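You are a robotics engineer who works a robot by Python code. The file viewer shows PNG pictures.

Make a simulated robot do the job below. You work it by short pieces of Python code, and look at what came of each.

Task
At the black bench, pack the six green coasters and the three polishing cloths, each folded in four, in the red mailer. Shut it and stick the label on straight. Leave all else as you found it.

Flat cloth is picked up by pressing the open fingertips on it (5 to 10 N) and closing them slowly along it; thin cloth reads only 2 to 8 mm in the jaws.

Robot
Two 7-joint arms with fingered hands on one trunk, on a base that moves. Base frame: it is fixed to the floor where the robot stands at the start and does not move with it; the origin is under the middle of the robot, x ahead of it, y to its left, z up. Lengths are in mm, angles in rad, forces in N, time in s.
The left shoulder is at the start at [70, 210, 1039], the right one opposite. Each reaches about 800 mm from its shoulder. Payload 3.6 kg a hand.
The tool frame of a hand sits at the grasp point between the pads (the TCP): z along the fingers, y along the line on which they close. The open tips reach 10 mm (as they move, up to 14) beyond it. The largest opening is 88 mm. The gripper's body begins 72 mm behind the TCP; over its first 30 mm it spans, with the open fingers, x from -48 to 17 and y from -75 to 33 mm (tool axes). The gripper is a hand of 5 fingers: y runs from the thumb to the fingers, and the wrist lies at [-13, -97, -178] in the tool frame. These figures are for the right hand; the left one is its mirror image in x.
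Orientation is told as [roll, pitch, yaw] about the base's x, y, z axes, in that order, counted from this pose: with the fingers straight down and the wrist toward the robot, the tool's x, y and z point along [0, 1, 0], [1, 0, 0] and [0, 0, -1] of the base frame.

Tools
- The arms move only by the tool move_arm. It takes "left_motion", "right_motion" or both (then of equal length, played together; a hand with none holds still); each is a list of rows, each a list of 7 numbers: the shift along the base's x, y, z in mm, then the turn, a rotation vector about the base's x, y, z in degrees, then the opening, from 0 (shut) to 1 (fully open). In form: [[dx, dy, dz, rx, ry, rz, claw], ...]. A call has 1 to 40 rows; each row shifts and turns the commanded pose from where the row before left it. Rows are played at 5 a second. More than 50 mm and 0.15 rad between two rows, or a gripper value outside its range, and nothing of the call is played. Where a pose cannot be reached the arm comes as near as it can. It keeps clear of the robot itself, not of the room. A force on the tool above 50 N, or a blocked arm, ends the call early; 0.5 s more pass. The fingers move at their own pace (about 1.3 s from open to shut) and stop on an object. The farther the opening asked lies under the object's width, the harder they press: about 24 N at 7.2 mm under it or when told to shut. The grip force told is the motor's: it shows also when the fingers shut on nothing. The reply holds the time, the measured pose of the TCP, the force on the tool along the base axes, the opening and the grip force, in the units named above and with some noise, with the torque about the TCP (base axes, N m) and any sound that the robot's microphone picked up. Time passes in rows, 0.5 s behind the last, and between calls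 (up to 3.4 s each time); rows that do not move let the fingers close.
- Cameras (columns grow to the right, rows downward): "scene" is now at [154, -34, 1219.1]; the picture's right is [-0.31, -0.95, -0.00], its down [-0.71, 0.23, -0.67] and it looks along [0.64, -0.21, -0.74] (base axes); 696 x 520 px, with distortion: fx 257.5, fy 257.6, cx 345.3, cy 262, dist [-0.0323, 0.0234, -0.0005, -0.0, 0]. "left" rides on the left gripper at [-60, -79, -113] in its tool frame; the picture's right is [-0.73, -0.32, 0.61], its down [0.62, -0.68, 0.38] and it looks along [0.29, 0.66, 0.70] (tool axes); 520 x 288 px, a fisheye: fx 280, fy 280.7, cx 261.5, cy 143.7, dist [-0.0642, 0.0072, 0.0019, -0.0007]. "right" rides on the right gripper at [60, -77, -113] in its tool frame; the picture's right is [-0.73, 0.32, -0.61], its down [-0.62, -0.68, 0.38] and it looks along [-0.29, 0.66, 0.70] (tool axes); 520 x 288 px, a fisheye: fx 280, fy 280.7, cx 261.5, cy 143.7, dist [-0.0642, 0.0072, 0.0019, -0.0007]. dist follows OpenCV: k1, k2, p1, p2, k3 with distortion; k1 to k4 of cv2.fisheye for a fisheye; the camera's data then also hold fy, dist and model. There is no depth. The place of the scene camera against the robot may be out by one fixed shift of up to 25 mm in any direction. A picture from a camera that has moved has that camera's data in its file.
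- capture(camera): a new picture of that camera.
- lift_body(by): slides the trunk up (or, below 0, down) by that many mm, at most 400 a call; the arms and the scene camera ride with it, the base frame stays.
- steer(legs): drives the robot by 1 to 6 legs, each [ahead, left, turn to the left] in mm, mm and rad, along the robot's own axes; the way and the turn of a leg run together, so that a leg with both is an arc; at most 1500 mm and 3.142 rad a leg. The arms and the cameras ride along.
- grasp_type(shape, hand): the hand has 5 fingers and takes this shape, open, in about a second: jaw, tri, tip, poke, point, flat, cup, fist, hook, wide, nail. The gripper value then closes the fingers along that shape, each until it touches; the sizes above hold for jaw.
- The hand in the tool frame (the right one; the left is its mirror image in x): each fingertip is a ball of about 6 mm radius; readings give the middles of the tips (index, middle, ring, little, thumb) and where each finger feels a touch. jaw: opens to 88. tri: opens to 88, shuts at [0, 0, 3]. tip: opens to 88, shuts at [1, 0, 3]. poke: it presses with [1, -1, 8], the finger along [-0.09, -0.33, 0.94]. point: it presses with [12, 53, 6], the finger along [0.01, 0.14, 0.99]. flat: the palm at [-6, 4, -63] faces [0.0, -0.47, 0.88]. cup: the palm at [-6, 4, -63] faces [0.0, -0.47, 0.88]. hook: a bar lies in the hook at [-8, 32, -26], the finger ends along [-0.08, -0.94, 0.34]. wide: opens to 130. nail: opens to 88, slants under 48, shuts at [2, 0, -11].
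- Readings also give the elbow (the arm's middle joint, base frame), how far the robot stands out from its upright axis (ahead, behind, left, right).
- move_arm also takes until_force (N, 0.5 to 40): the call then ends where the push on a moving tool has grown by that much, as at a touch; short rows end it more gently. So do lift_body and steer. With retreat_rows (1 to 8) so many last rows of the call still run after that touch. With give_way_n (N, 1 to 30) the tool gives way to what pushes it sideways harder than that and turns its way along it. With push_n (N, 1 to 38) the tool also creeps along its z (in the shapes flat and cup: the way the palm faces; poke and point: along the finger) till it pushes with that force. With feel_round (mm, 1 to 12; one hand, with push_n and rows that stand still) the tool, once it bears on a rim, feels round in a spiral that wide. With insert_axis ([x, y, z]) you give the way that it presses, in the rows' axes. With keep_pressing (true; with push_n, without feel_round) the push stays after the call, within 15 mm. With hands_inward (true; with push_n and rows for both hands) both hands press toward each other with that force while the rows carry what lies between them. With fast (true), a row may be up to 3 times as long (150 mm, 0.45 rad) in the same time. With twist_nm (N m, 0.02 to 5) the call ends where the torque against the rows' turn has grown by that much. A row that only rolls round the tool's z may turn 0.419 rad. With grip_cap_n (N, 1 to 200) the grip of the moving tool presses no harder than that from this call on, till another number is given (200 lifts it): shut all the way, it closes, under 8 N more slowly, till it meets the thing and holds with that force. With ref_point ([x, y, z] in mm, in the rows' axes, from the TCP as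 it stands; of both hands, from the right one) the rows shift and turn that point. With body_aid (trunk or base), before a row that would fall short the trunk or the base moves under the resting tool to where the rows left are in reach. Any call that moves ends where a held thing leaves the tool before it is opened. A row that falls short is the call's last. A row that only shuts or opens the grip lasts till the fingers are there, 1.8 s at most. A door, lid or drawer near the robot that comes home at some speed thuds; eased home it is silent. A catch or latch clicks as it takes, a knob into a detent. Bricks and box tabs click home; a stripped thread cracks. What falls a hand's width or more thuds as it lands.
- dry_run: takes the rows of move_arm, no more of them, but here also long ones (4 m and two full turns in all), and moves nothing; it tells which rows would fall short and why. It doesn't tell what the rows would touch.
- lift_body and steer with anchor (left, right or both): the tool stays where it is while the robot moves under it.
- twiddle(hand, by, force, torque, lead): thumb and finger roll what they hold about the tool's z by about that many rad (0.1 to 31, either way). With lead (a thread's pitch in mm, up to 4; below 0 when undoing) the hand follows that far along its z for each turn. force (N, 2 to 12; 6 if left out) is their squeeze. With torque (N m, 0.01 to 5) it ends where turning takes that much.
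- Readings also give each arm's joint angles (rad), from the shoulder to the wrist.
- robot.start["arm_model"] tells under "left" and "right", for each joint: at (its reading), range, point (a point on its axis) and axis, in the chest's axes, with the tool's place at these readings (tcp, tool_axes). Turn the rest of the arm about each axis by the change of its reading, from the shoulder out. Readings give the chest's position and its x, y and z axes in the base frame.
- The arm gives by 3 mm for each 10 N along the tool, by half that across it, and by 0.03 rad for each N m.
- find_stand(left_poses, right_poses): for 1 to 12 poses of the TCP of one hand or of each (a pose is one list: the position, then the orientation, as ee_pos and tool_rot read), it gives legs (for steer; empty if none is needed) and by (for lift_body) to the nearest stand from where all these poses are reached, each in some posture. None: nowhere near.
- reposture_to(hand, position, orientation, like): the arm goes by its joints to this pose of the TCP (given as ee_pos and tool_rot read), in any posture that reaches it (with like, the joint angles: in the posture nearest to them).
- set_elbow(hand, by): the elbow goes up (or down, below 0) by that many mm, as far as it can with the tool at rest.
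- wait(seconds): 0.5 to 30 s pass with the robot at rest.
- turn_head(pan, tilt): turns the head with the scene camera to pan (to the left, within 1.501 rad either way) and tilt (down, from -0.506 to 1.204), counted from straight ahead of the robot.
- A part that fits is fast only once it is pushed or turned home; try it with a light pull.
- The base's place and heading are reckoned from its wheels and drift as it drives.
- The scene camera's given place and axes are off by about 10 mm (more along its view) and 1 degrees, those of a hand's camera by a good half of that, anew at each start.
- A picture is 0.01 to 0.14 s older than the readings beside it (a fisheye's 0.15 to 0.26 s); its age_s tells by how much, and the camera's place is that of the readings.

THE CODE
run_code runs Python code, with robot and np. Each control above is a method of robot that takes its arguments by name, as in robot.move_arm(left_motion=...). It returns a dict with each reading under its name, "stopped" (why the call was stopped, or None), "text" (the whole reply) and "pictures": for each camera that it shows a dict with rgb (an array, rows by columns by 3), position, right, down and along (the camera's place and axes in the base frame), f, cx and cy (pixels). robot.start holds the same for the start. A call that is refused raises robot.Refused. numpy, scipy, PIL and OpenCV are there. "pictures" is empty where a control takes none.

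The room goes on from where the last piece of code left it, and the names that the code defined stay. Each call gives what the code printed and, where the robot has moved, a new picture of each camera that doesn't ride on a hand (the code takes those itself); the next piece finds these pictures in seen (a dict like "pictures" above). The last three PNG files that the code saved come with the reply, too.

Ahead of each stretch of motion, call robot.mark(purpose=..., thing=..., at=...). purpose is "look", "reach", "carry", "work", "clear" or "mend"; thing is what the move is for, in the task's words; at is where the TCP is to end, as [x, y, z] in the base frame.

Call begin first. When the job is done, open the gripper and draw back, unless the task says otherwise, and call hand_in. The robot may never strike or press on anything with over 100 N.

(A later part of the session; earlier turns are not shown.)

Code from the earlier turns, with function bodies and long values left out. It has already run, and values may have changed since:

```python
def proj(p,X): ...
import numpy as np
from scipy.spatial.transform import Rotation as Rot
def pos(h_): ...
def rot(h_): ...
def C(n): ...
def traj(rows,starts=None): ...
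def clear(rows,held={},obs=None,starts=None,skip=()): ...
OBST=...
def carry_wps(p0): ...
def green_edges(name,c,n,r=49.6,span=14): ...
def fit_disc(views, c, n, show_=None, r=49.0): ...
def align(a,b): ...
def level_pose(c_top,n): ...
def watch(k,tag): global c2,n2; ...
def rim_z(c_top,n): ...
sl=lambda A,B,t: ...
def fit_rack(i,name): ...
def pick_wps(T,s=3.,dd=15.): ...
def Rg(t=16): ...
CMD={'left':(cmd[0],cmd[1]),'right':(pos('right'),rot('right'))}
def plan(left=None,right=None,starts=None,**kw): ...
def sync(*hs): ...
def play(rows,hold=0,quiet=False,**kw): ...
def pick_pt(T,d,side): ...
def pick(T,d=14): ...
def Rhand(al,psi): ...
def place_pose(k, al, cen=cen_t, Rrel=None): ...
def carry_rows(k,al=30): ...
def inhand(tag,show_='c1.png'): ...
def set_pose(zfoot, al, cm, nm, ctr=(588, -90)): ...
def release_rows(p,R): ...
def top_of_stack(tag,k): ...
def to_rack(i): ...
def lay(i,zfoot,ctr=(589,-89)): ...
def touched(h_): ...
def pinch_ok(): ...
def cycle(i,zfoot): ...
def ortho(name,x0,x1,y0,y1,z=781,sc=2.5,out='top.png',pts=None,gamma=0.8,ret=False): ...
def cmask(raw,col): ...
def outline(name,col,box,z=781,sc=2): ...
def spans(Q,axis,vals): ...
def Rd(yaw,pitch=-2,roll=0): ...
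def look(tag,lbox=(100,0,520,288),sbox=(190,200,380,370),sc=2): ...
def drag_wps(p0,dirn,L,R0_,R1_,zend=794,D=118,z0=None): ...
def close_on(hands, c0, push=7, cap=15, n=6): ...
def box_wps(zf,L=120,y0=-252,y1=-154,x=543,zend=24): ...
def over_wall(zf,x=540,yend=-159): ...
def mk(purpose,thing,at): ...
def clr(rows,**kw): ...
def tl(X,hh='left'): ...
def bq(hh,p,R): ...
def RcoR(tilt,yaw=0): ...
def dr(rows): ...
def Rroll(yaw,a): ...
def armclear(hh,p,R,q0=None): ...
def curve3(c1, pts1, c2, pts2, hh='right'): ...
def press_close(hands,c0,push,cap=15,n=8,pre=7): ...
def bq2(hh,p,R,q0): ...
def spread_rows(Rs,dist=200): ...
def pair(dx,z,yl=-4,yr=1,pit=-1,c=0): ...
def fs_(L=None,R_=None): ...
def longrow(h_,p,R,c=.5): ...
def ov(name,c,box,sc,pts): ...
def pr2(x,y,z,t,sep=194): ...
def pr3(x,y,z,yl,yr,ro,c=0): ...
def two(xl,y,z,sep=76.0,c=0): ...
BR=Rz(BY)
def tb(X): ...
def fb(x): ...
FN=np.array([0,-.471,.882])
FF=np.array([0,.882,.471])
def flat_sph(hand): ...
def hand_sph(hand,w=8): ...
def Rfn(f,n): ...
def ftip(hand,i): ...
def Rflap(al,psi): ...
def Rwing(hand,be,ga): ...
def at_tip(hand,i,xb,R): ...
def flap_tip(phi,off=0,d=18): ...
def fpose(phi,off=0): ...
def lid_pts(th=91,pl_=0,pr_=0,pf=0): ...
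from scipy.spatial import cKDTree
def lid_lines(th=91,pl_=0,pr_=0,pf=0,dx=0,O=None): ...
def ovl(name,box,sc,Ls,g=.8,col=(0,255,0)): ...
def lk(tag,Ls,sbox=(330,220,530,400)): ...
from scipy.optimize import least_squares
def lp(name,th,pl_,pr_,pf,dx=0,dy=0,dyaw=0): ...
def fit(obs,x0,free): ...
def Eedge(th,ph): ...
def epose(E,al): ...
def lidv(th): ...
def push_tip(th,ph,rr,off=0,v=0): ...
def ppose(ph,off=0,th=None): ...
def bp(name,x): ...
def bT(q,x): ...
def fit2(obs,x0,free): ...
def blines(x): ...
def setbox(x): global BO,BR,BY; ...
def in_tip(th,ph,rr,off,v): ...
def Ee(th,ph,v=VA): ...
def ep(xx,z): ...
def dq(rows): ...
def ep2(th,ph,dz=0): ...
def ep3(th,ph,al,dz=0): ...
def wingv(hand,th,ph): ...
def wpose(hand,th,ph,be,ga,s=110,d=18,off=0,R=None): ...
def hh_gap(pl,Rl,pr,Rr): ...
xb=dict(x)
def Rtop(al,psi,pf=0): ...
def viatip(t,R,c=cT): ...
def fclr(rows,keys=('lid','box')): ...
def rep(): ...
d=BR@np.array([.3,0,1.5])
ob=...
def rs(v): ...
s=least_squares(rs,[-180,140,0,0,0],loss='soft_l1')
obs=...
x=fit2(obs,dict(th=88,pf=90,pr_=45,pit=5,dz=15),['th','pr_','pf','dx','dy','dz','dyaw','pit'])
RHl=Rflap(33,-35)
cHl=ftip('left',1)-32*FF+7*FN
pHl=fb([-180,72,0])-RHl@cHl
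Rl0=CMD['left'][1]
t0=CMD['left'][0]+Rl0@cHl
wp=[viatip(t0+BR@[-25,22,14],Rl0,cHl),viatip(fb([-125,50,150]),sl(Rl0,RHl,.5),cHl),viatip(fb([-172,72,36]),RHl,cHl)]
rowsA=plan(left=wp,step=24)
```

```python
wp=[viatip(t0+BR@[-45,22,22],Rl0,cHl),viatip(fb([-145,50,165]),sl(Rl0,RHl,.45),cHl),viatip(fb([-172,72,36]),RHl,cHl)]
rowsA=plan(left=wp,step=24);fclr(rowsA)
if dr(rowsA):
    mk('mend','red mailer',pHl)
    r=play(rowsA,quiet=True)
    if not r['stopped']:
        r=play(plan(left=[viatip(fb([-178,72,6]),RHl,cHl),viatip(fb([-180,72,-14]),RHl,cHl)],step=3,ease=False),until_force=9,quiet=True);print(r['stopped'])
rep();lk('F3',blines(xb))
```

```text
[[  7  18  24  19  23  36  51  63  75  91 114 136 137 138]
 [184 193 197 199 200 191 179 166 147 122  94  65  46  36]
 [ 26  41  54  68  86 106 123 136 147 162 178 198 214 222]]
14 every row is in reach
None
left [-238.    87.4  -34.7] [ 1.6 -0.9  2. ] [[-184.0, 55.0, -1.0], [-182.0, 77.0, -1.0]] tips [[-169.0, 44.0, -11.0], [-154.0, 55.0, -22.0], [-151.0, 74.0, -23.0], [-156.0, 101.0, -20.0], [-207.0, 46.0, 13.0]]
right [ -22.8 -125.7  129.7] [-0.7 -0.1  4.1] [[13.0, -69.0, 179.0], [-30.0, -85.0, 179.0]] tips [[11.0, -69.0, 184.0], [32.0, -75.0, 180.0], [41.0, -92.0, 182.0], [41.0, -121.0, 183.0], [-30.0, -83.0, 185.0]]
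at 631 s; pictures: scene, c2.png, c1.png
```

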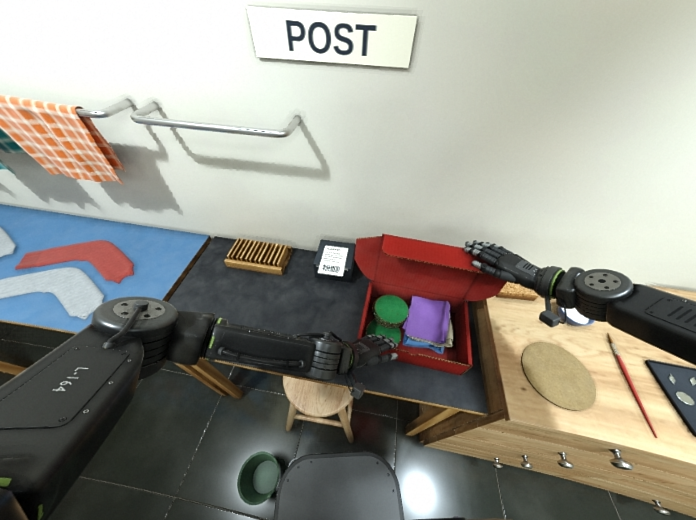

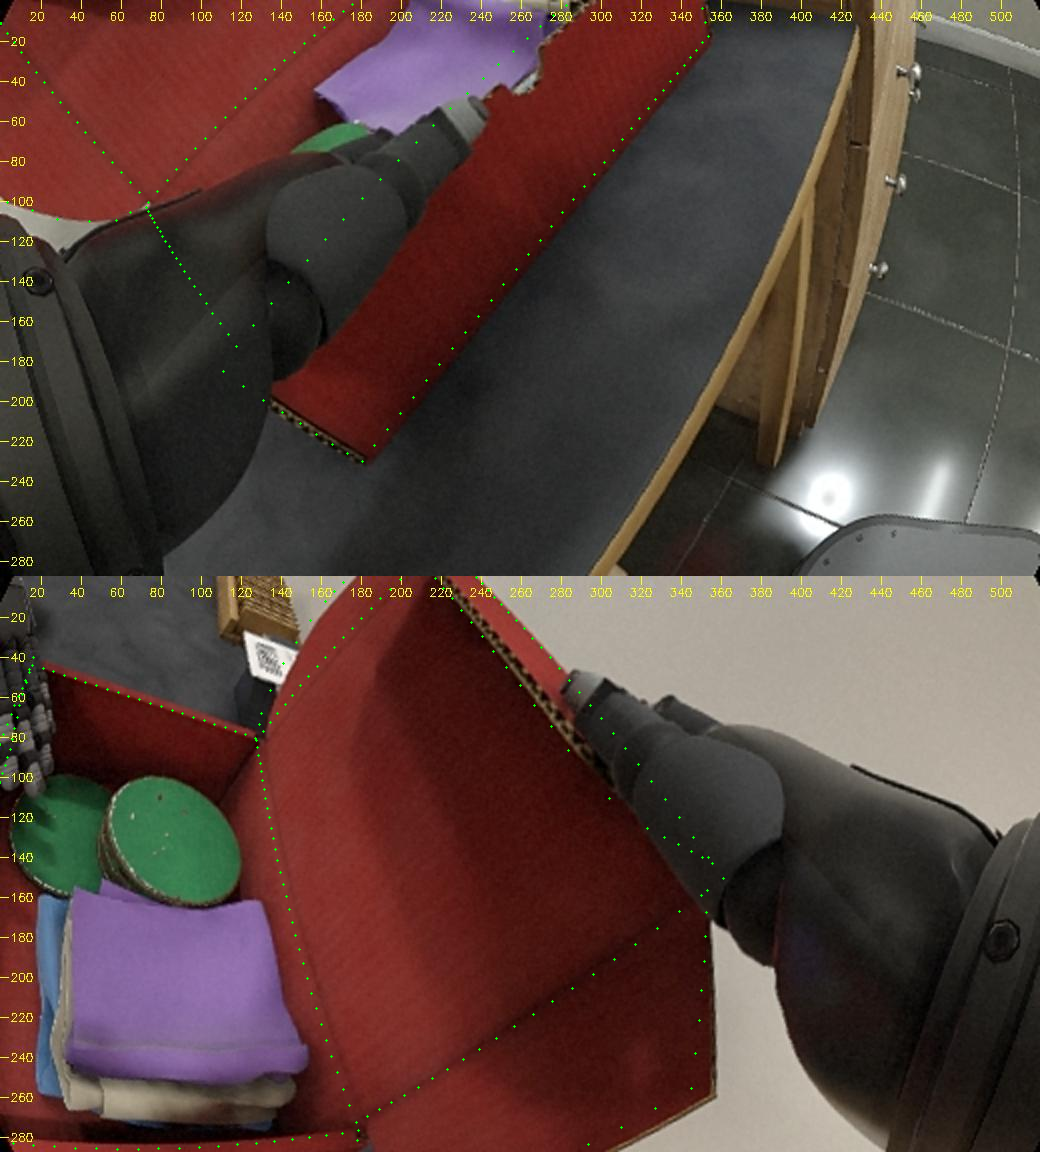

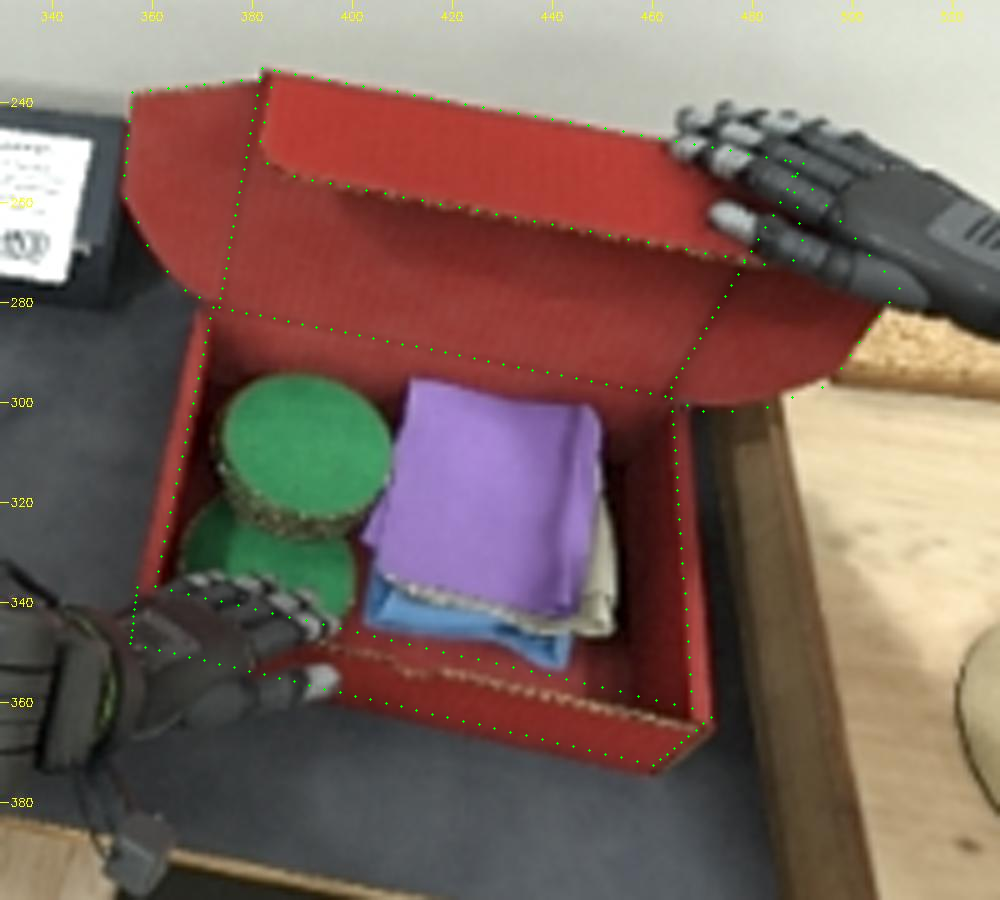

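```python
mk('work','red mailer lid',pos('right')+BR@[21,0,-6])
L=[[0,0,-.6,0,0,0,1]]*3+[[0,0,0,0,0,0,1]]*7
Rr_=[[0,0,-1.5,0,0,0,1]]*3+[[*(BR@[3,0,-.75]),0,0,0,1]]*7
r=play({'left_motion':L,'right_motion':Rr_},hold=2,quiet=True);print(r['stopped'])
rep();lk('F4',blines(dict(xb,th=102.5,pf=103)))
```

```text
None
left [-238.3   87.   -37.1] [ 0.3 -0.6  0.1] [[-184.0, 54.0, -4.0], [-183.0, 76.0, -4.0]] tips [[-169.0, 44.0, -14.0], [-155.0, 54.0, -24.0], [-151.0, 74.0, -26.0], [-156.0, 100.0, -23.0], [-207.0, 46.0, 11.0]]
right [  -1.  -125.1  122.9] [ 0.5 -1.7 10.2] [[33.0, -69.0, 175.0], [-10.0, -83.0, 174.0]] tips [[35.0, -69.0, 179.0], [54.0, -75.0, 174.0], [63.0, -92.0, 176.0], [63.0, -121.0, 177.0], [-9.0, -83.0, 178.0]]
at 634 s; pictures: scene, c2.png, c1.png
```

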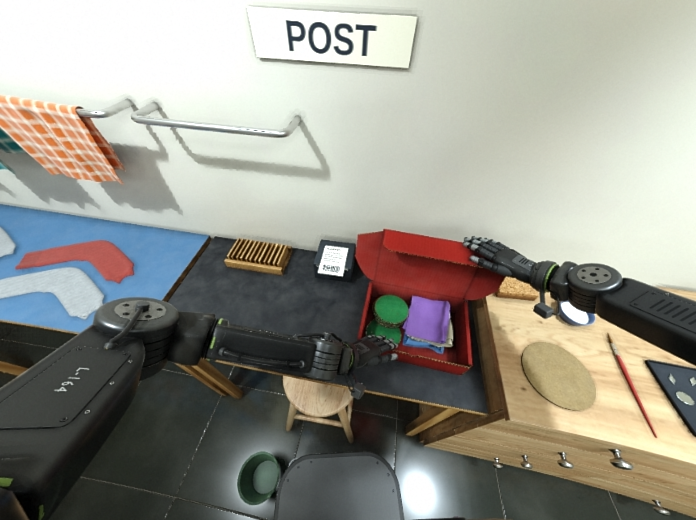

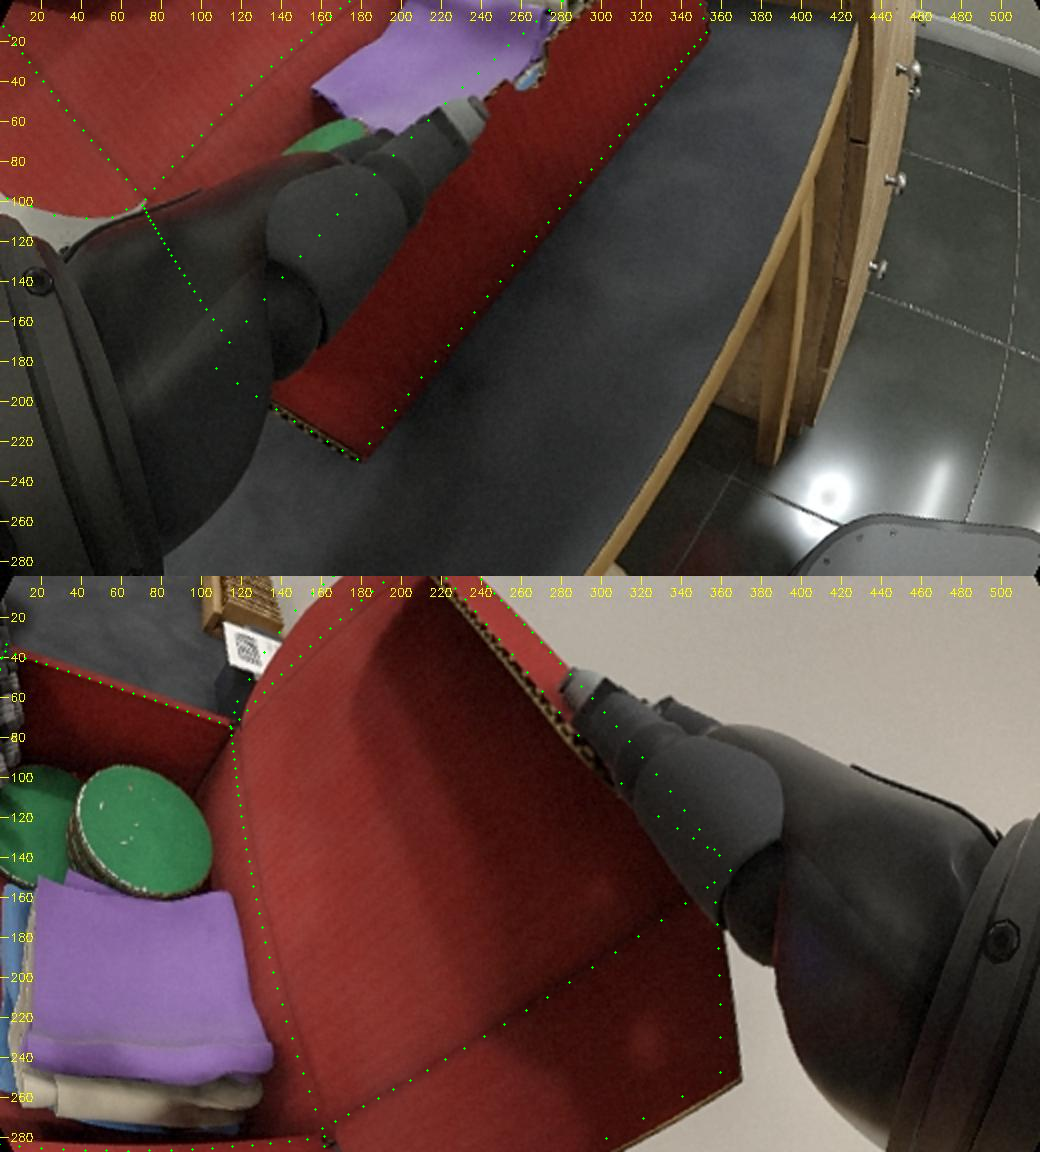

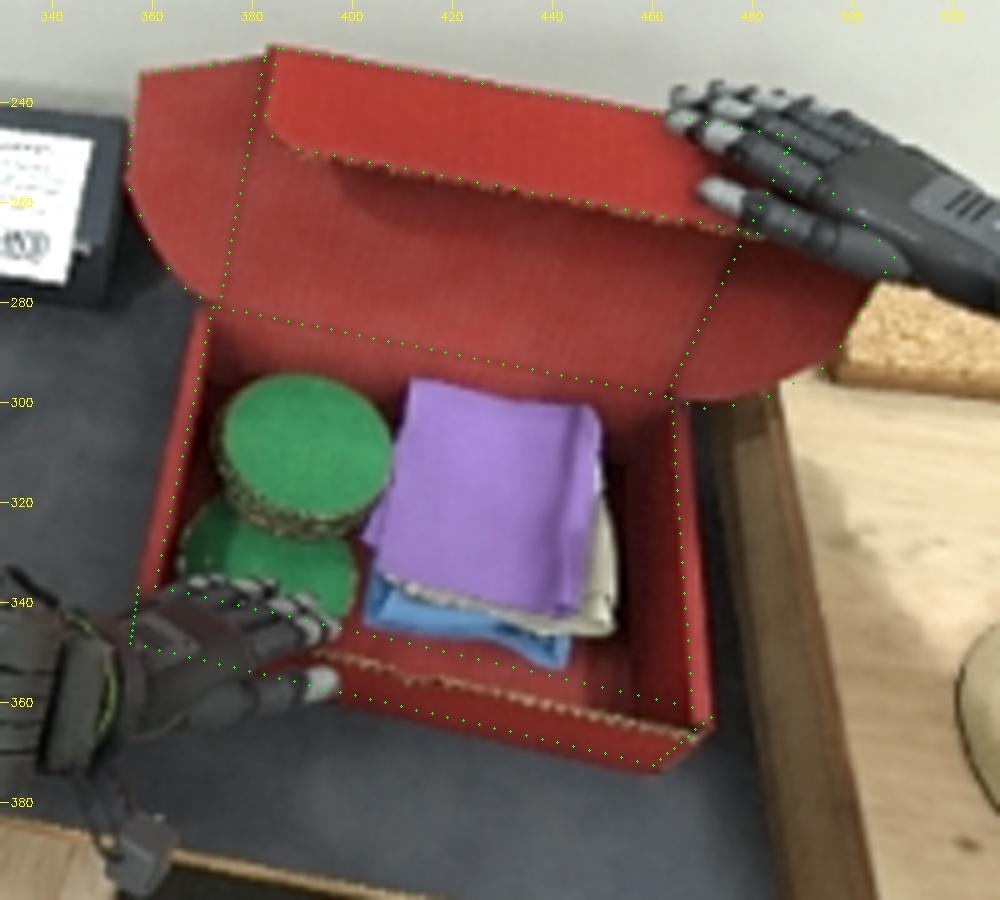

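```python
mk('work','red mailer lid',pos('right')+[0,0,-2])
r=play({'left_motion':[[*(BR@[.4,0,1.]),0,0,0,1]]*4,'right_motion':[[0,0,-1.,0,0,0,1]]*4},hold=2,quiet=True);print(r['stopped'])
rep();lk('F5',blines(dict(xb,th=102.5,pf=103)))
pre=wpose('left',102.5,0,50,45,off=6)
for be0,be1,ga in [(50,35,45),(50,35,30),(45,30,20),(55,40,35),(45,25,35)]:
    print(be0,be1,ga,bq('left',*wpose('left',102.5,0,be0,ga)[:2]),bq('left',*wpose('left',102.5,88,be1,ga)[:2]))
```

```text
right is off its command by [1.4  0.67 4.65]
None
left [-237.5   87.2  -33.5] [-0.1  0.1 -0.8] [[-183.0, 55.0, -0.0], [-182.0, 77.0, -0.0]] tips [[-168.0, 44.0, -10.0], [-154.0, 54.0, -20.0], [-151.0, 74.0, -22.0], [-155.0, 101.0, -19.0], [-206.0, 46.0, 14.0]]
right [  -0.3 -124.8  121.2] [ 1.2 -1.3 14.2] [[36.0, -69.0, 175.0], [43.0, -86.0, 174.0], [-10.0, -83.0, 171.0]] tips [[35.0, -69.0, 177.0], [54.0, -75.0, 174.0], [63.0, -92.0, 175.0], [63.0, -122.0, 175.0], [-9.0, -83.0, 176.0]]
50 35 45 (0.29, [1.3, 0.13, -1.65, 0.61, 2.43, -1.12, 0.39]) (0.82, [1.3, 0.42, -1.69, 1.47, 1.9, -0.55, 1.24])
50 35 30 (0.3, [1.12, 0.17, -1.37, 0.61, 2.4, -1.11, 0.13]) (0.89, [1.05, 0.48, -1.5, 1.49, 1.94, -0.41, 0.88])
45 30 20 (0.42, [0.99, 0.22, -1.23, 0.71, 2.43, -0.99, -0.01]) (0.89, [0.87, 0.48, -1.38, 1.51, 1.96, -0.26, 0.67])
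55 40 35 (0.08, [1.24, -0.03, -1.71, 0.19, 2.7, -1.33, 0.02]) (0.83, [1.11, 0.46, -1.5, 1.42, 2.01, -0.58, 0.84])
45 25 35 (0.46, [1.14, 0.26, -1.41, 0.83, 2.3, -0.95, 0.37]) (0.88, [1.16, 0.47, -1.64, 1.62, 1.25, -0.32, 1.78])
at 636 s; pictures: scene, c2.png, c1.png
```

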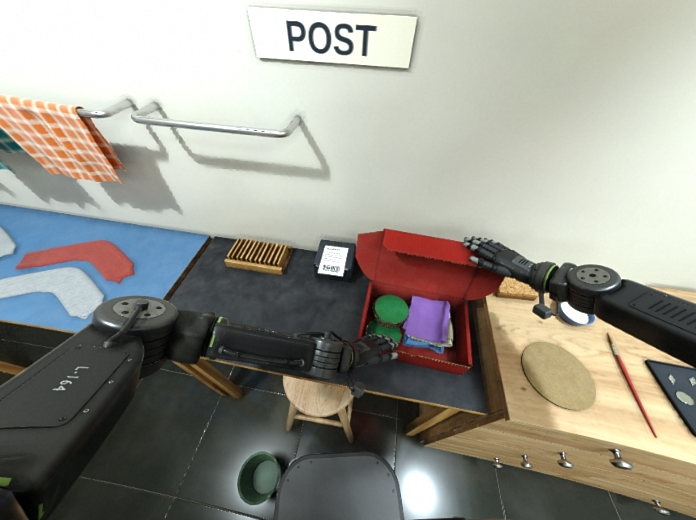

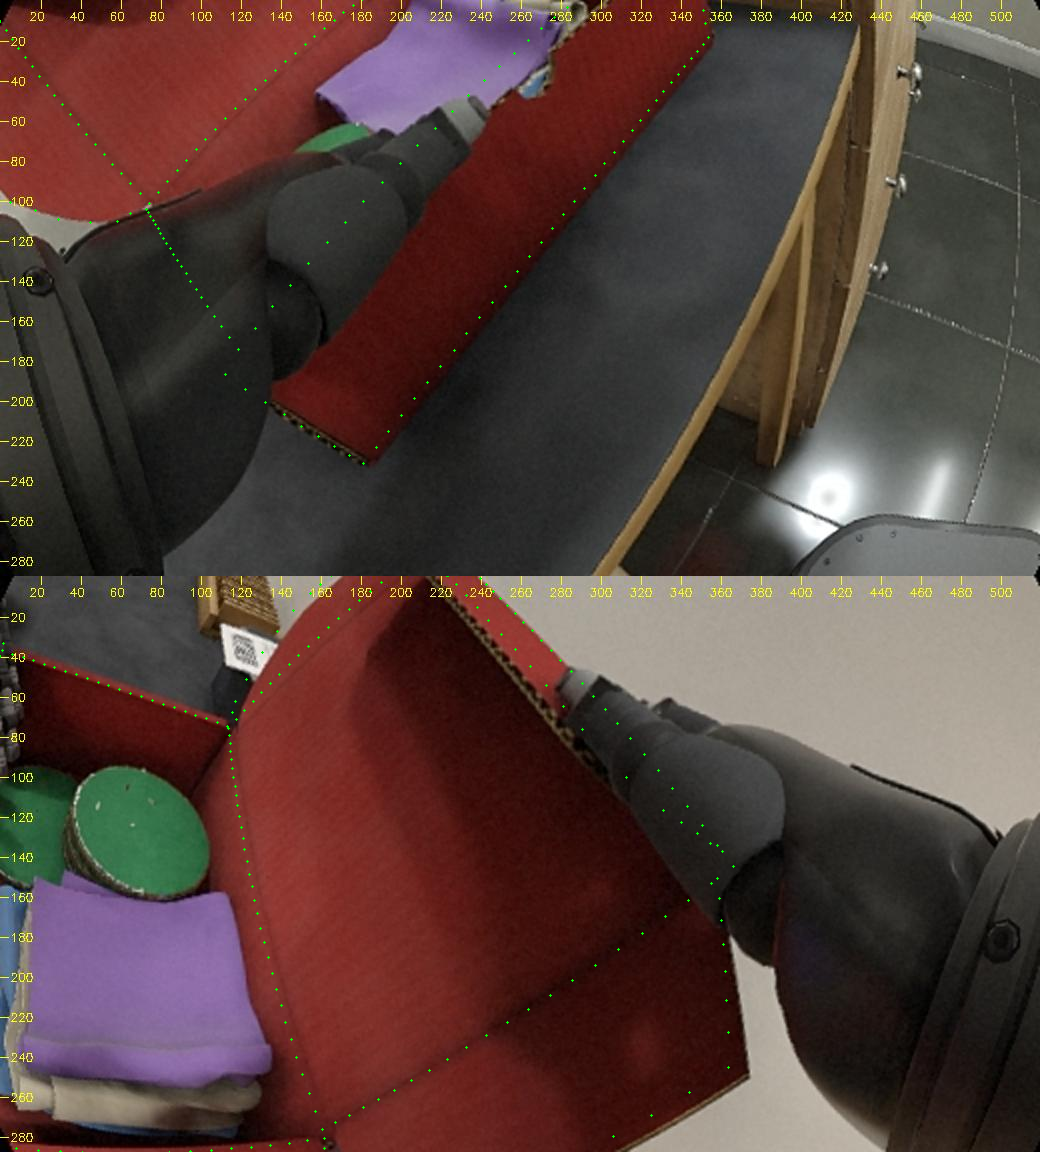

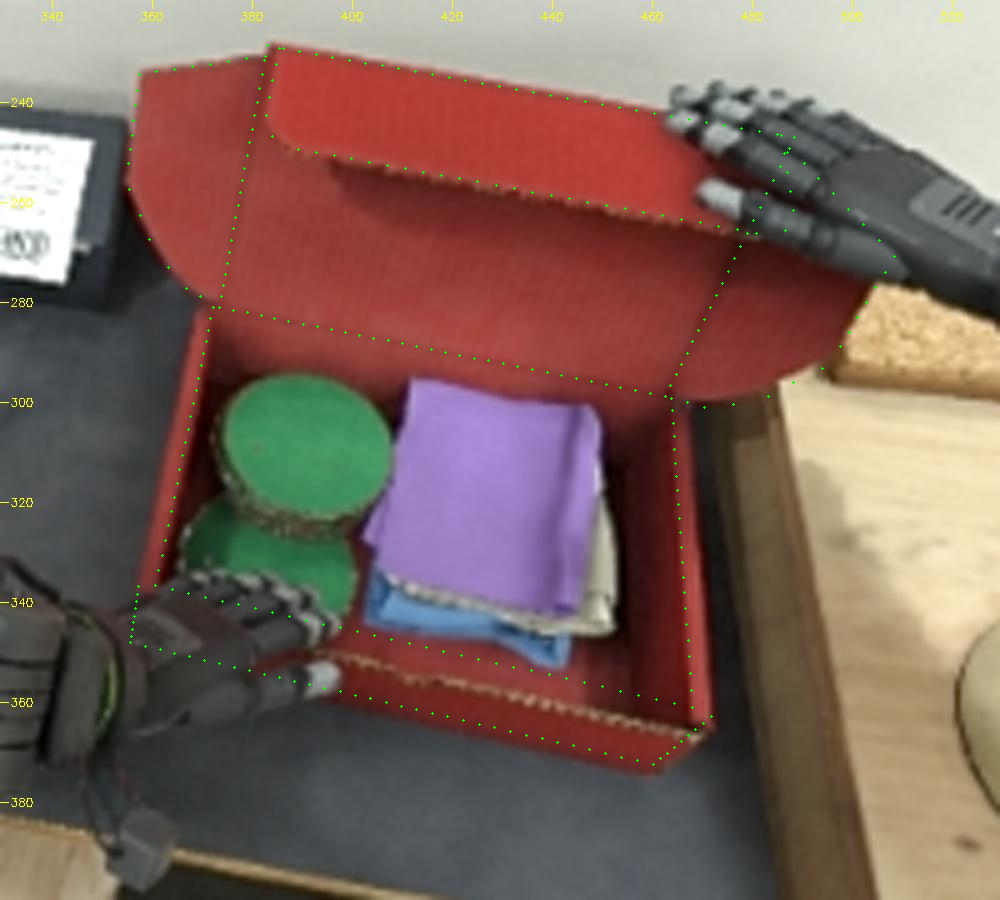

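```python
xb.update(th=102.8,pf=104,pr_=35);setbox(xb);sync('left')
be0,be1,ga=46,28,38
pre=wpose('left',102.8,0,be0,ga,off=6)
Rl0=CMD['left'][1]
wpA=[(CMD['left'][0]+BR@[0,10,55],Rl0,1),(pre[0]+BR@[-100,45,0],sl(Rl0,pre[1],.7),1),(pre[0]+BR@[-12,28,0],pre[1],1),pre]
wpB=[wpose('left',102.8,ph,be0+(be1-be0)*ph/90,ga) for ph in (0,15,30,45,60,75,88)]
rows=plan(left=wpA+wpB,step=24);dr(rows);fclr(rows,('lid','box','disp'))
print([round(hh_gap(w[0],w[1],pos('right'),rot('right'))) for w in wpB])
```

```text
box [ 682.4 -169.1  856. ] -5.7
22 every row is in reach
[[144 145 148 147 143 135 117 104  99  90  79  67  49  30  21  15  -1  -3  16  29  28  21]
 [  4  22  36  43  54  66  81  97 112 125 132 132 128 122 117 109  95  93  91  83  81  81]
 [175 173 173 166 156 146 134 125 118 112 103  92  81  72  66  64  64  70  78  83  92  97]
 [253 241 233 231 232 237 247 259 273 285 291 293 290 286 281 268 247 244 235 223 213 206]]
[249, 247, 242, 234, 226, 217, 208]
at 636 s; pictures: scene
```

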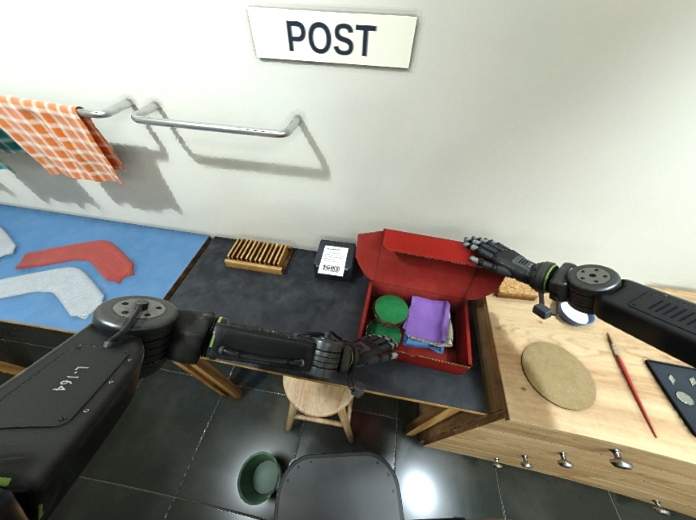

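```python
pc,Rc=CMD['right'];cT2=ftip('right',1)-20*FF+6.2*FN
ax=Rc@[1,0,0];test=Rot.from_rotvec(np.radians(2)*ax).as_matrix()@Rc
sgn=1 if (test@FF)[2]<(Rc@FF)[2] else -1
def rpress(fr): 
    R=Rot.from_rotvec(sgn*np.radians(2.2*fr)*ax).as_matrix()@Rc;return (pc+Rc@cT2+[0,0,-4.5*fr]-R@cT2,R,1)
rows=plan(left=wpA,right=[rpress(.6),rpress(1),rpress(1),rpress(1)],step=24)
mk('reach','red mailer side flap',pre[0])
r=play(rows,hold=1,quiet=True);print(r['stopped'])
rep();lk('F6',blines(xb))
```

```text
right is off its command by [2.55 1.4  8.03]
None
left [-29.1 187.2 137.2] [-0.5  0.7 -1.1] [[39.0, 199.0, 121.0], [26.0, 214.0, 113.0]] tips [[50.0, 188.0, 107.0], [47.0, 191.0, 87.0], [34.0, 204.0, 77.0], [16.0, 223.0, 75.0], [40.0, 198.0, 149.0]]
right [  -0.3 -125.4  122.2] [ 2.4 -1.6 19.1] [[35.0, -69.0, 172.0], [45.0, -85.0, 174.0]] tips [[35.0, -68.0, 175.0], [56.0, -74.0, 174.0], [64.0, -92.0, 174.0], [64.0, -121.0, 175.0], [-8.0, -83.0, 177.0]]
at 640 s; pictures: scene, c2.png, c1.png
```

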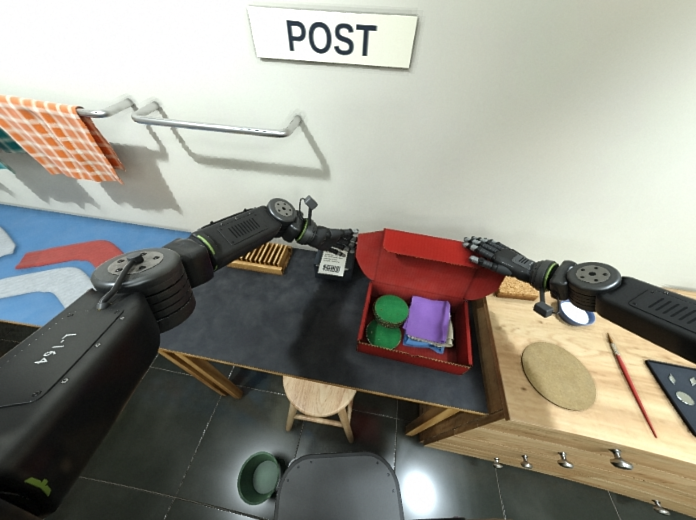

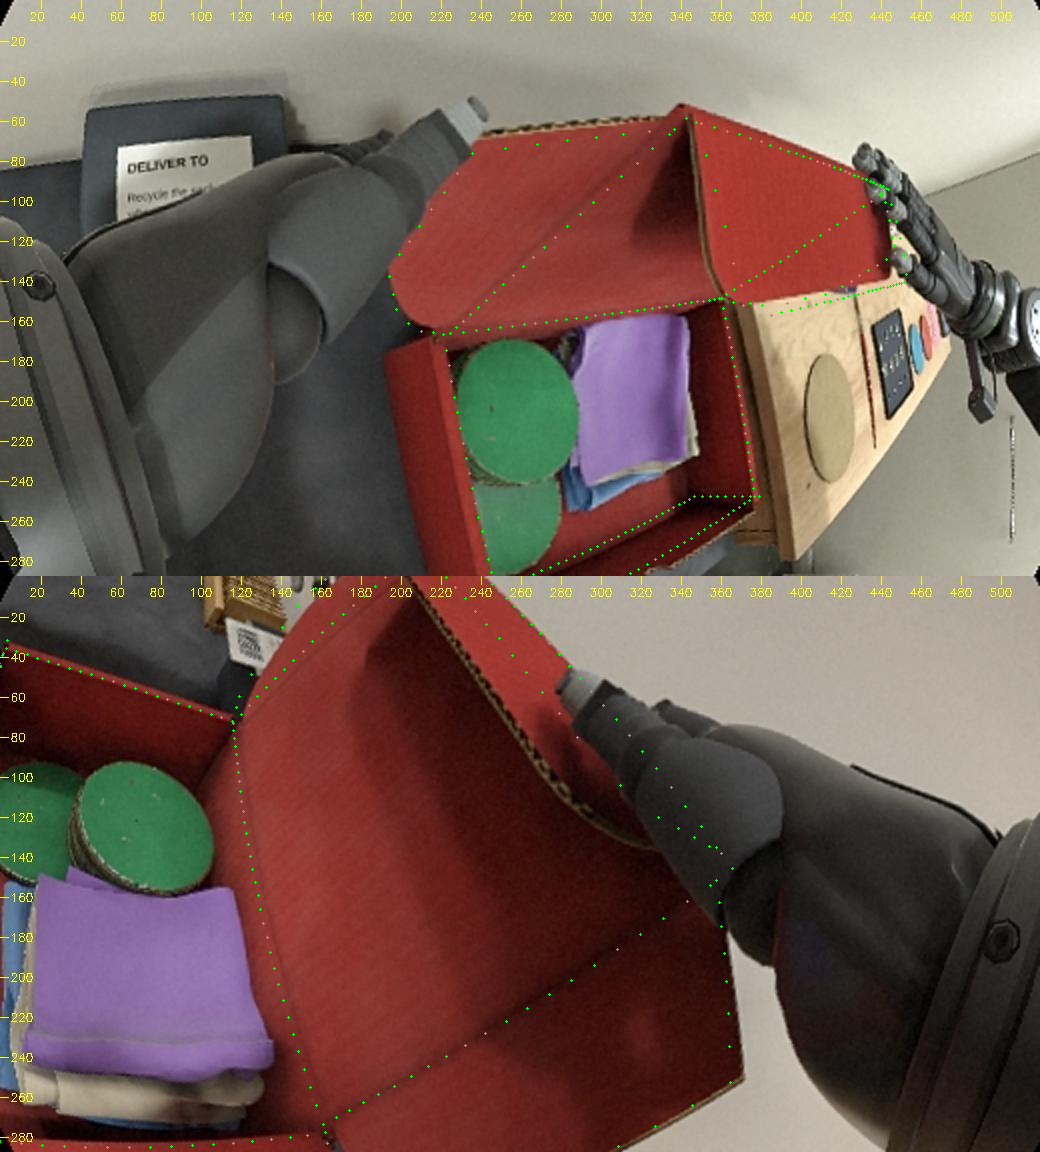

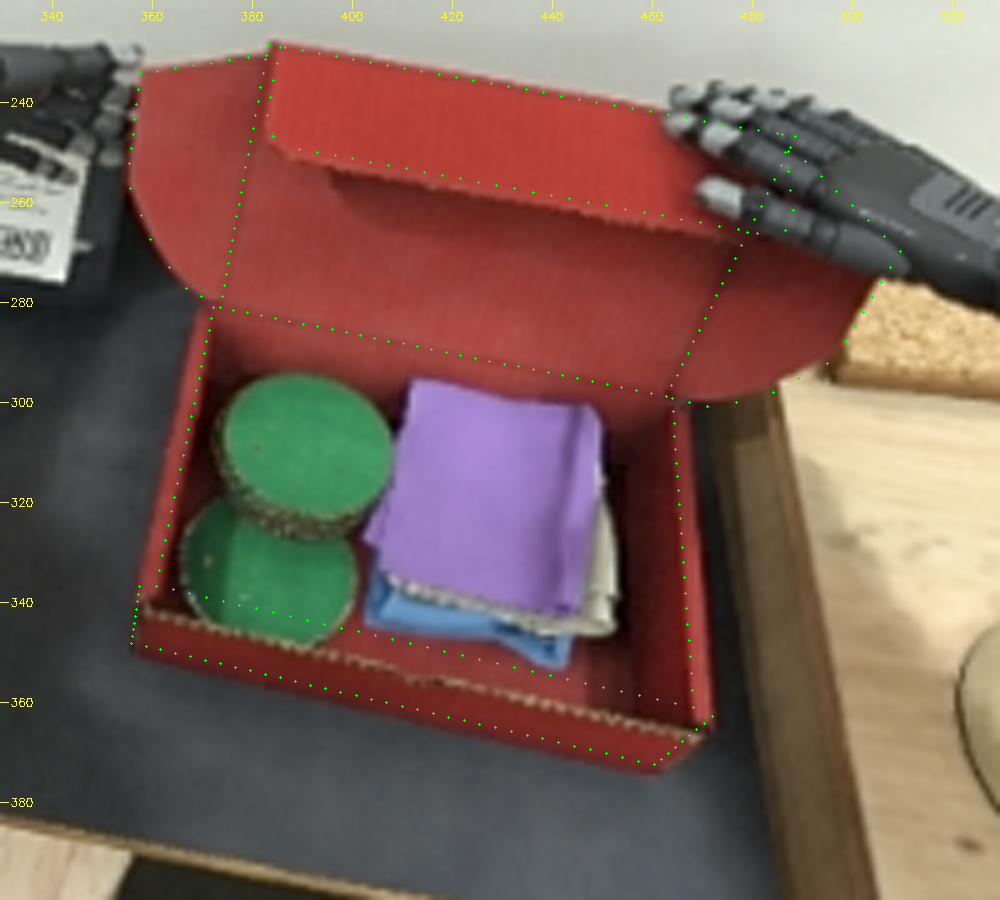

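```python
wpB=[wpose('left',102.8,ph,be0+(be1-be0)*ph/90,ga,off=2*(1-ph/88)) for ph in (0,15,30,45,60,75,88)]
rows=plan(left=wpB,step=6,rstep=2)
mk('work','red mailer side flap',wpB[-1][0])
r=play(rows,hold=2,until_force=16,quiet=True);print(r['stopped'])
rep();lk('F7',blines(dict(xb,pl_=86)))
```

```text
None
left [-92.4 115.1 147.1] [-0.6  1.3 -0.9] [[-18.0, 136.0, 117.0], [-23.0, 135.0, 95.0]] tips [[-17.0, 140.0, 116.0], [-22.0, 141.0, 96.0], [-37.0, 150.0, 87.0], [-61.0, 163.0, 85.0], [-30.0, 147.0, 159.0]]
right [  -0.5 -125.   122.5] [ 2.4 -2.2 19.3] [[34.0, -69.0, 172.0], [44.0, -84.0, 174.0]] tips [[34.0, -68.0, 175.0], [55.0, -73.0, 173.0], [64.0, -92.0, 175.0], [64.0, -121.0, 176.0], [-8.0, -83.0, 177.0]]
at 646 s; pictures: scene, c2.png, c1.png
```

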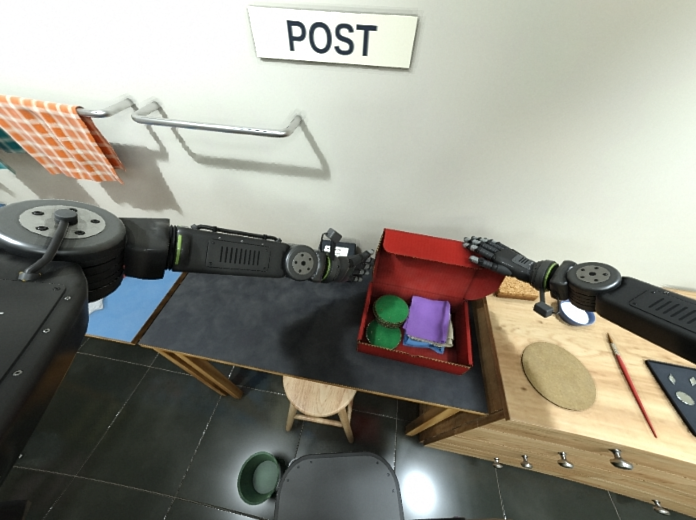

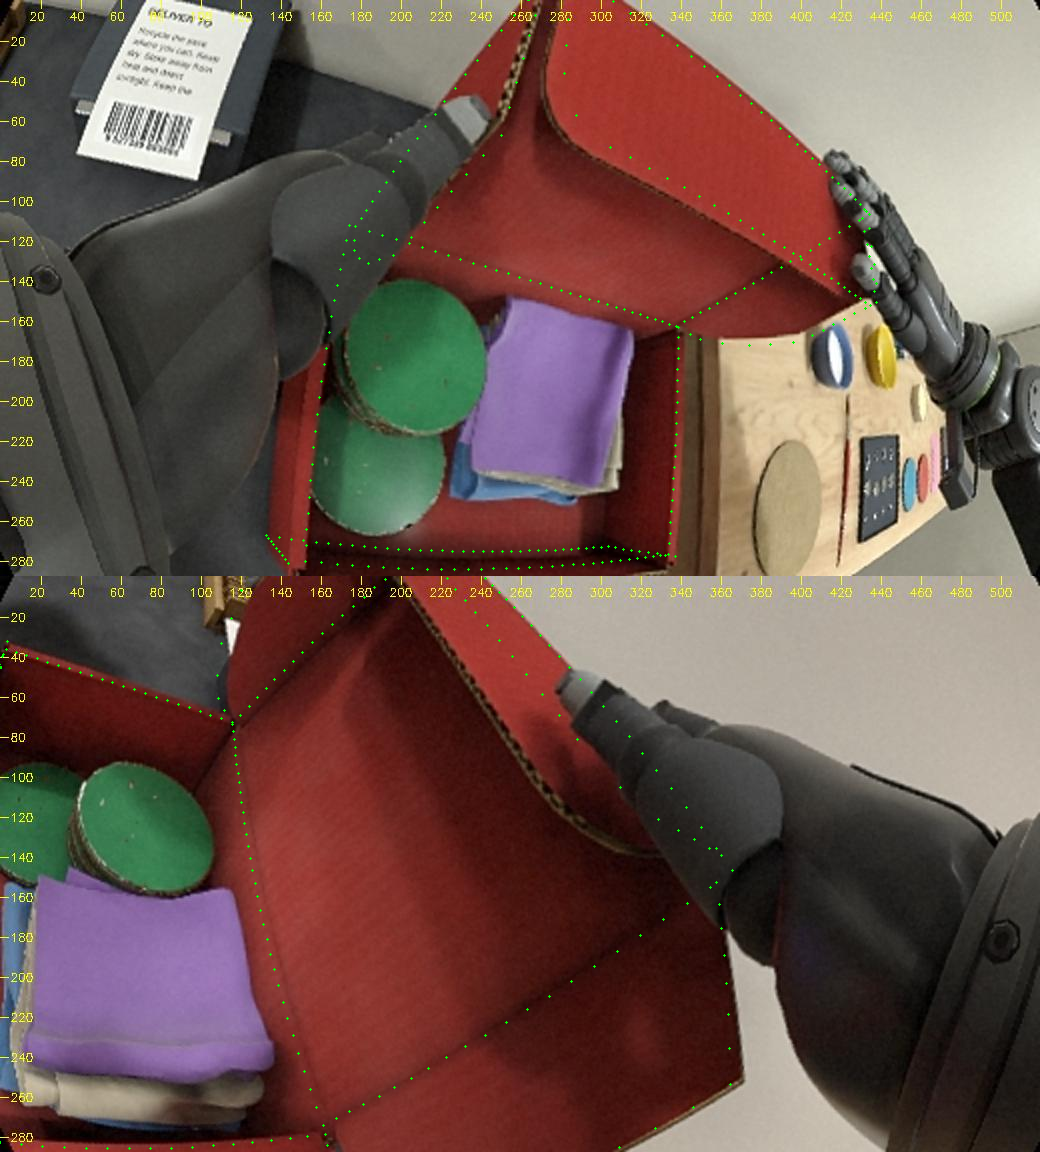

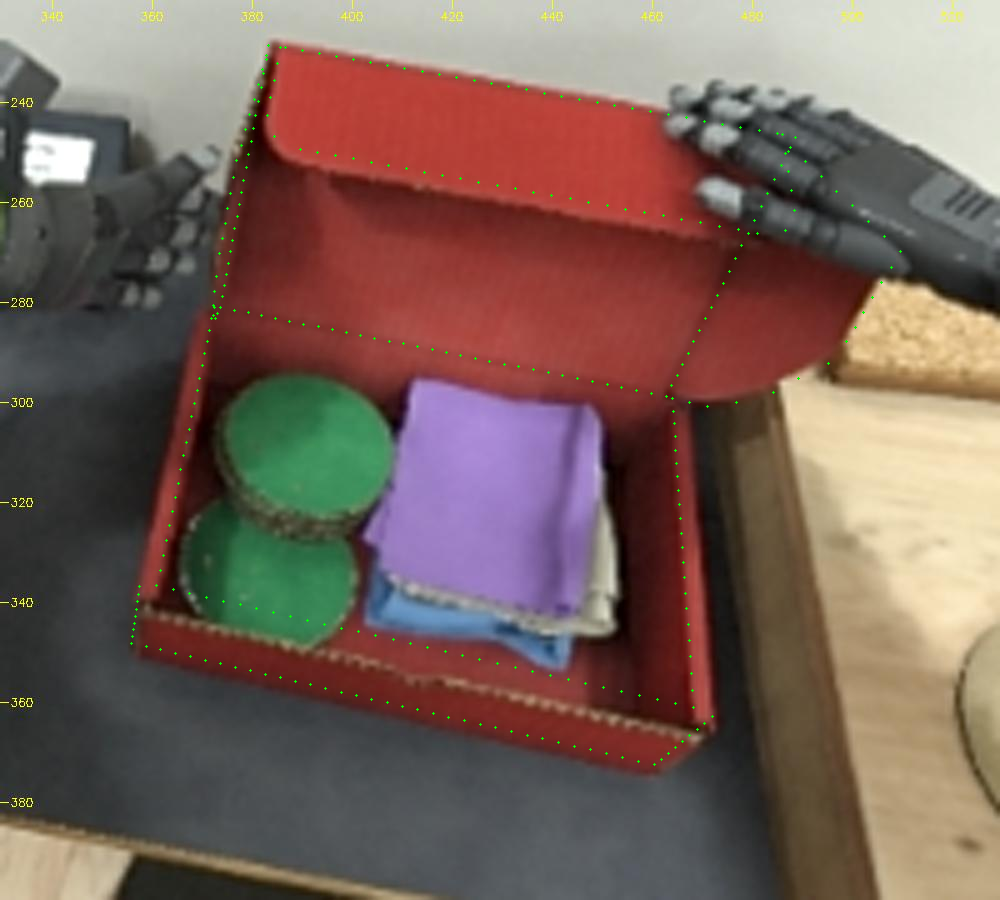

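```python
def circfit(obs,x0):
    a=np.linspace(0,2*np.pi,240)
    def rs(v):
        Pc=[fb([v[0]+v[3]*np.cos(t),v[1]+v[3]*np.sin(t),v[2]]) for t in a];o=[]
        for n,uvs in obs.items():
            U=np.array([np.ravel(proj(C(n),p))[:2] for p in Pc]);cen=U.mean(0)
            for uv in uvs:
                d=np.linalg.norm(U-uv,axis=1);k=d.argmin();t=U[(k+1)%239]-U[k-1];nn=np.array([t[1],-t[0]])/np.linalg.norm(t);o.append((uv-U[k])@nn)
        return o
    s=least_squares(rs,x0,diff_step=1e-3,x_scale=1);print(s.x.round(1),np.round(s.fun,1))
circfit({'lF7':np.array([(172,178),(207,140),(243,182),(209,216),(180,152),(234,155)]),'sF7':np.array([(374,308),(389,294.5),(408,309),(392,322.5)]),'rF7':np.array([(37,122),(62,93),(106,138),(82,160)])},[-55,70,-20,50])
circfit({'lF7':np.array([(155,232),(193,267),(222,232),(165,256),(214,255)]),'sF7':np.array([(365.7,334),(401,336),(372,321.5),(396,346)])},[-115,70,-62,50])
for nm,ob in dict(pNL=[('lF7',(236,236)),('sF7',(407,335))],pNR=[('lF7',(299,241)),('sF7',(445,343))],pFR=[('lF7',(316,172)),('sF7',(448,301))],pFL=[('lF7',(254,148)),('sF7',(412.5,295.5))],bNR=[('lF7',(288,251)),('sF7',(443,353))],yNR=[('lF7',(309,245)),('sF7',(452.5,346.5))]).items():
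    v=least_squares(lambda v:np.concatenate([np.ravel(proj(C(n),fb(v)))[:2]-uv for n,uv in ob]),[-80,-50,-30]);print(nm,v.x.round(0),v.fun.round(0))
```

```text
[-50.7  62.6 -42.6  48.9] [-0.2  1.4 -0.1  0.1  0.7  0.8 -1.2  0.5  0.6  0.9  1.4 -2.1 -0.8 -2. ]
[-121.9   72.5  -65.    46.8] [ 0.8 -0.3  0.2  0.4  0.2 -1.9 -0.2 -0.3 -0.3]
pNL [-120.   12.  -51.] [ 0. -0. -0.  0.]
pNR [-122.  -89.  -41.] [-0.  0.  0. -0.]
pFR [-21. -83.  -3.] [ 1. -1. -1.  2.]
pFL [ -3.   9. -29.] [ 0. -0. -0.  0.]
bNR [-140.  -92.  -67.] [-0.  0.  0. -0.]
yNR [-128. -108.  -38.] [-0.  0.  1. -1.]
at 646 s; pictures: none, as the robot has not moved
```

```python
Rc=CMD['right'][1];print(tb(CMD['right'][0]+Rc@cT2))
RWr=Rwing('right',35,45);RWl=Rwing('left',30,40)
pr_pre=wpose('right',86,30,35,45,s=122,off=20);pl_pre=wpose('left',88,35,30,40,s=122,off=14)
print(tb(pr_pre[0]+pr_pre[1]@ftip('right',0)),tb(pl_pre[0]+pl_pre[1]@ftip('left',0)))
# stage 1: left unloads its flap
wl=[wpose('left',102.8,ph,31,ga,s=116,off=o) for ph,o in((70,1),(50,3),(35,8))]
rows1=plan(left=wl,step=10)
fclr(rows1)
wr=[viatip(fb([22,-86,177]),Rc,cT2),viatip(fb([-6,-86,187]),Rc,cT2),viatip(fb([-14,-100,228]),Rc,cT2),viatip(fb([-25,-205,215]),sl(Rc,RWr,.4),cT2),(pr_pre[0]+BR@[0,-14,22],sl(Rc,RWr,.9),1),pr_pre]
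OBST['lid']=cKDTree(lid_pts(84,35,35,62))
rows2=plan(right=wr,step=16);dr(rows2);fclr(rows2)
```

```text
[ 40.39 -89.92 158.72]
[  -6.91 -195.1   119.7 ] [-11.56 189.65 120.76]
[[ 24  29  31  26  20  14   9   6]
 [ 83  86  90  93  96  98 100 101]
 [208 213 219 226 232 238 242 245]]
22 every row is in reach
[[ -8  -6  -6  -6   6  23  33  40  45  52  60  68  68  66  64  61  58  54  49  43  35  31]
 [166 175 180 184 197 215 226 226 224 222 220 217 211 204 195 185 174 162 150 136 119 110]
 [204 203 202 201 205 215 225 242 264 287 307 322 328 332 335 335 335 334 332 329 323 320]]
at 646 s; pictures: scene
```

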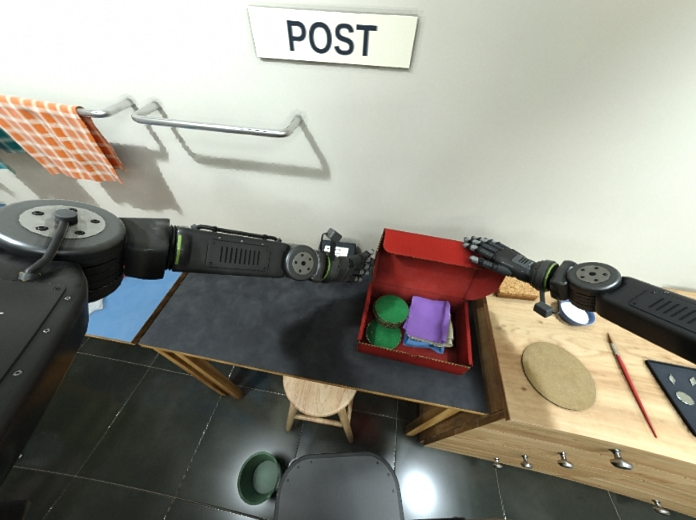

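```python
mk('clear','red mailer side flap',wl[-1][0])
r=play(rows1,quiet=True)
mk('reach','red mailer side flap',pr_pre[0])
ra=plan(right=wr[:2],step=7,ease=False)
rb=plan(right=wr[2:],step=20,starts={'right':(wr[1][0],wr[1][1],1)})
rows={'right_motion':ra['right_motion']+rb['right_motion']}
r=play(rows,hold=1,quiet=True);print(r['stopped'],[l for l in r['text'].split('\n') if 'sound' in l or 'heard' in l])
rep();xb.update(th=84,pl_=35,pr_=35,pf=62);lk('F8',blines(xb))
```

```text
None []
left [-58.4 163.6 150.7] [-0.5 -0.8 -0.4] [[17.0, 180.0, 121.0], [12.0, 180.0, 99.0]] tips [[14.0, 181.0, 120.0], [13.0, 186.0, 99.0], [-2.0, 195.0, 90.0], [-25.0, 210.0, 88.0], [5.0, 193.0, 162.0]]
right [ -82.1 -178.1  154.2] [ 0.8 -0.4 -0.8] [[-9.0, -193.0, 116.0], [-23.0, -204.0, 109.0]] tips [[-8.0, -194.0, 117.0], [-15.0, -198.0, 97.0], [-28.0, -209.0, 90.0], [-52.0, -226.0, 92.0], [-16.0, -200.0, 161.0]]
at 654 s; pictures: scene, c2.png, c1.png
```

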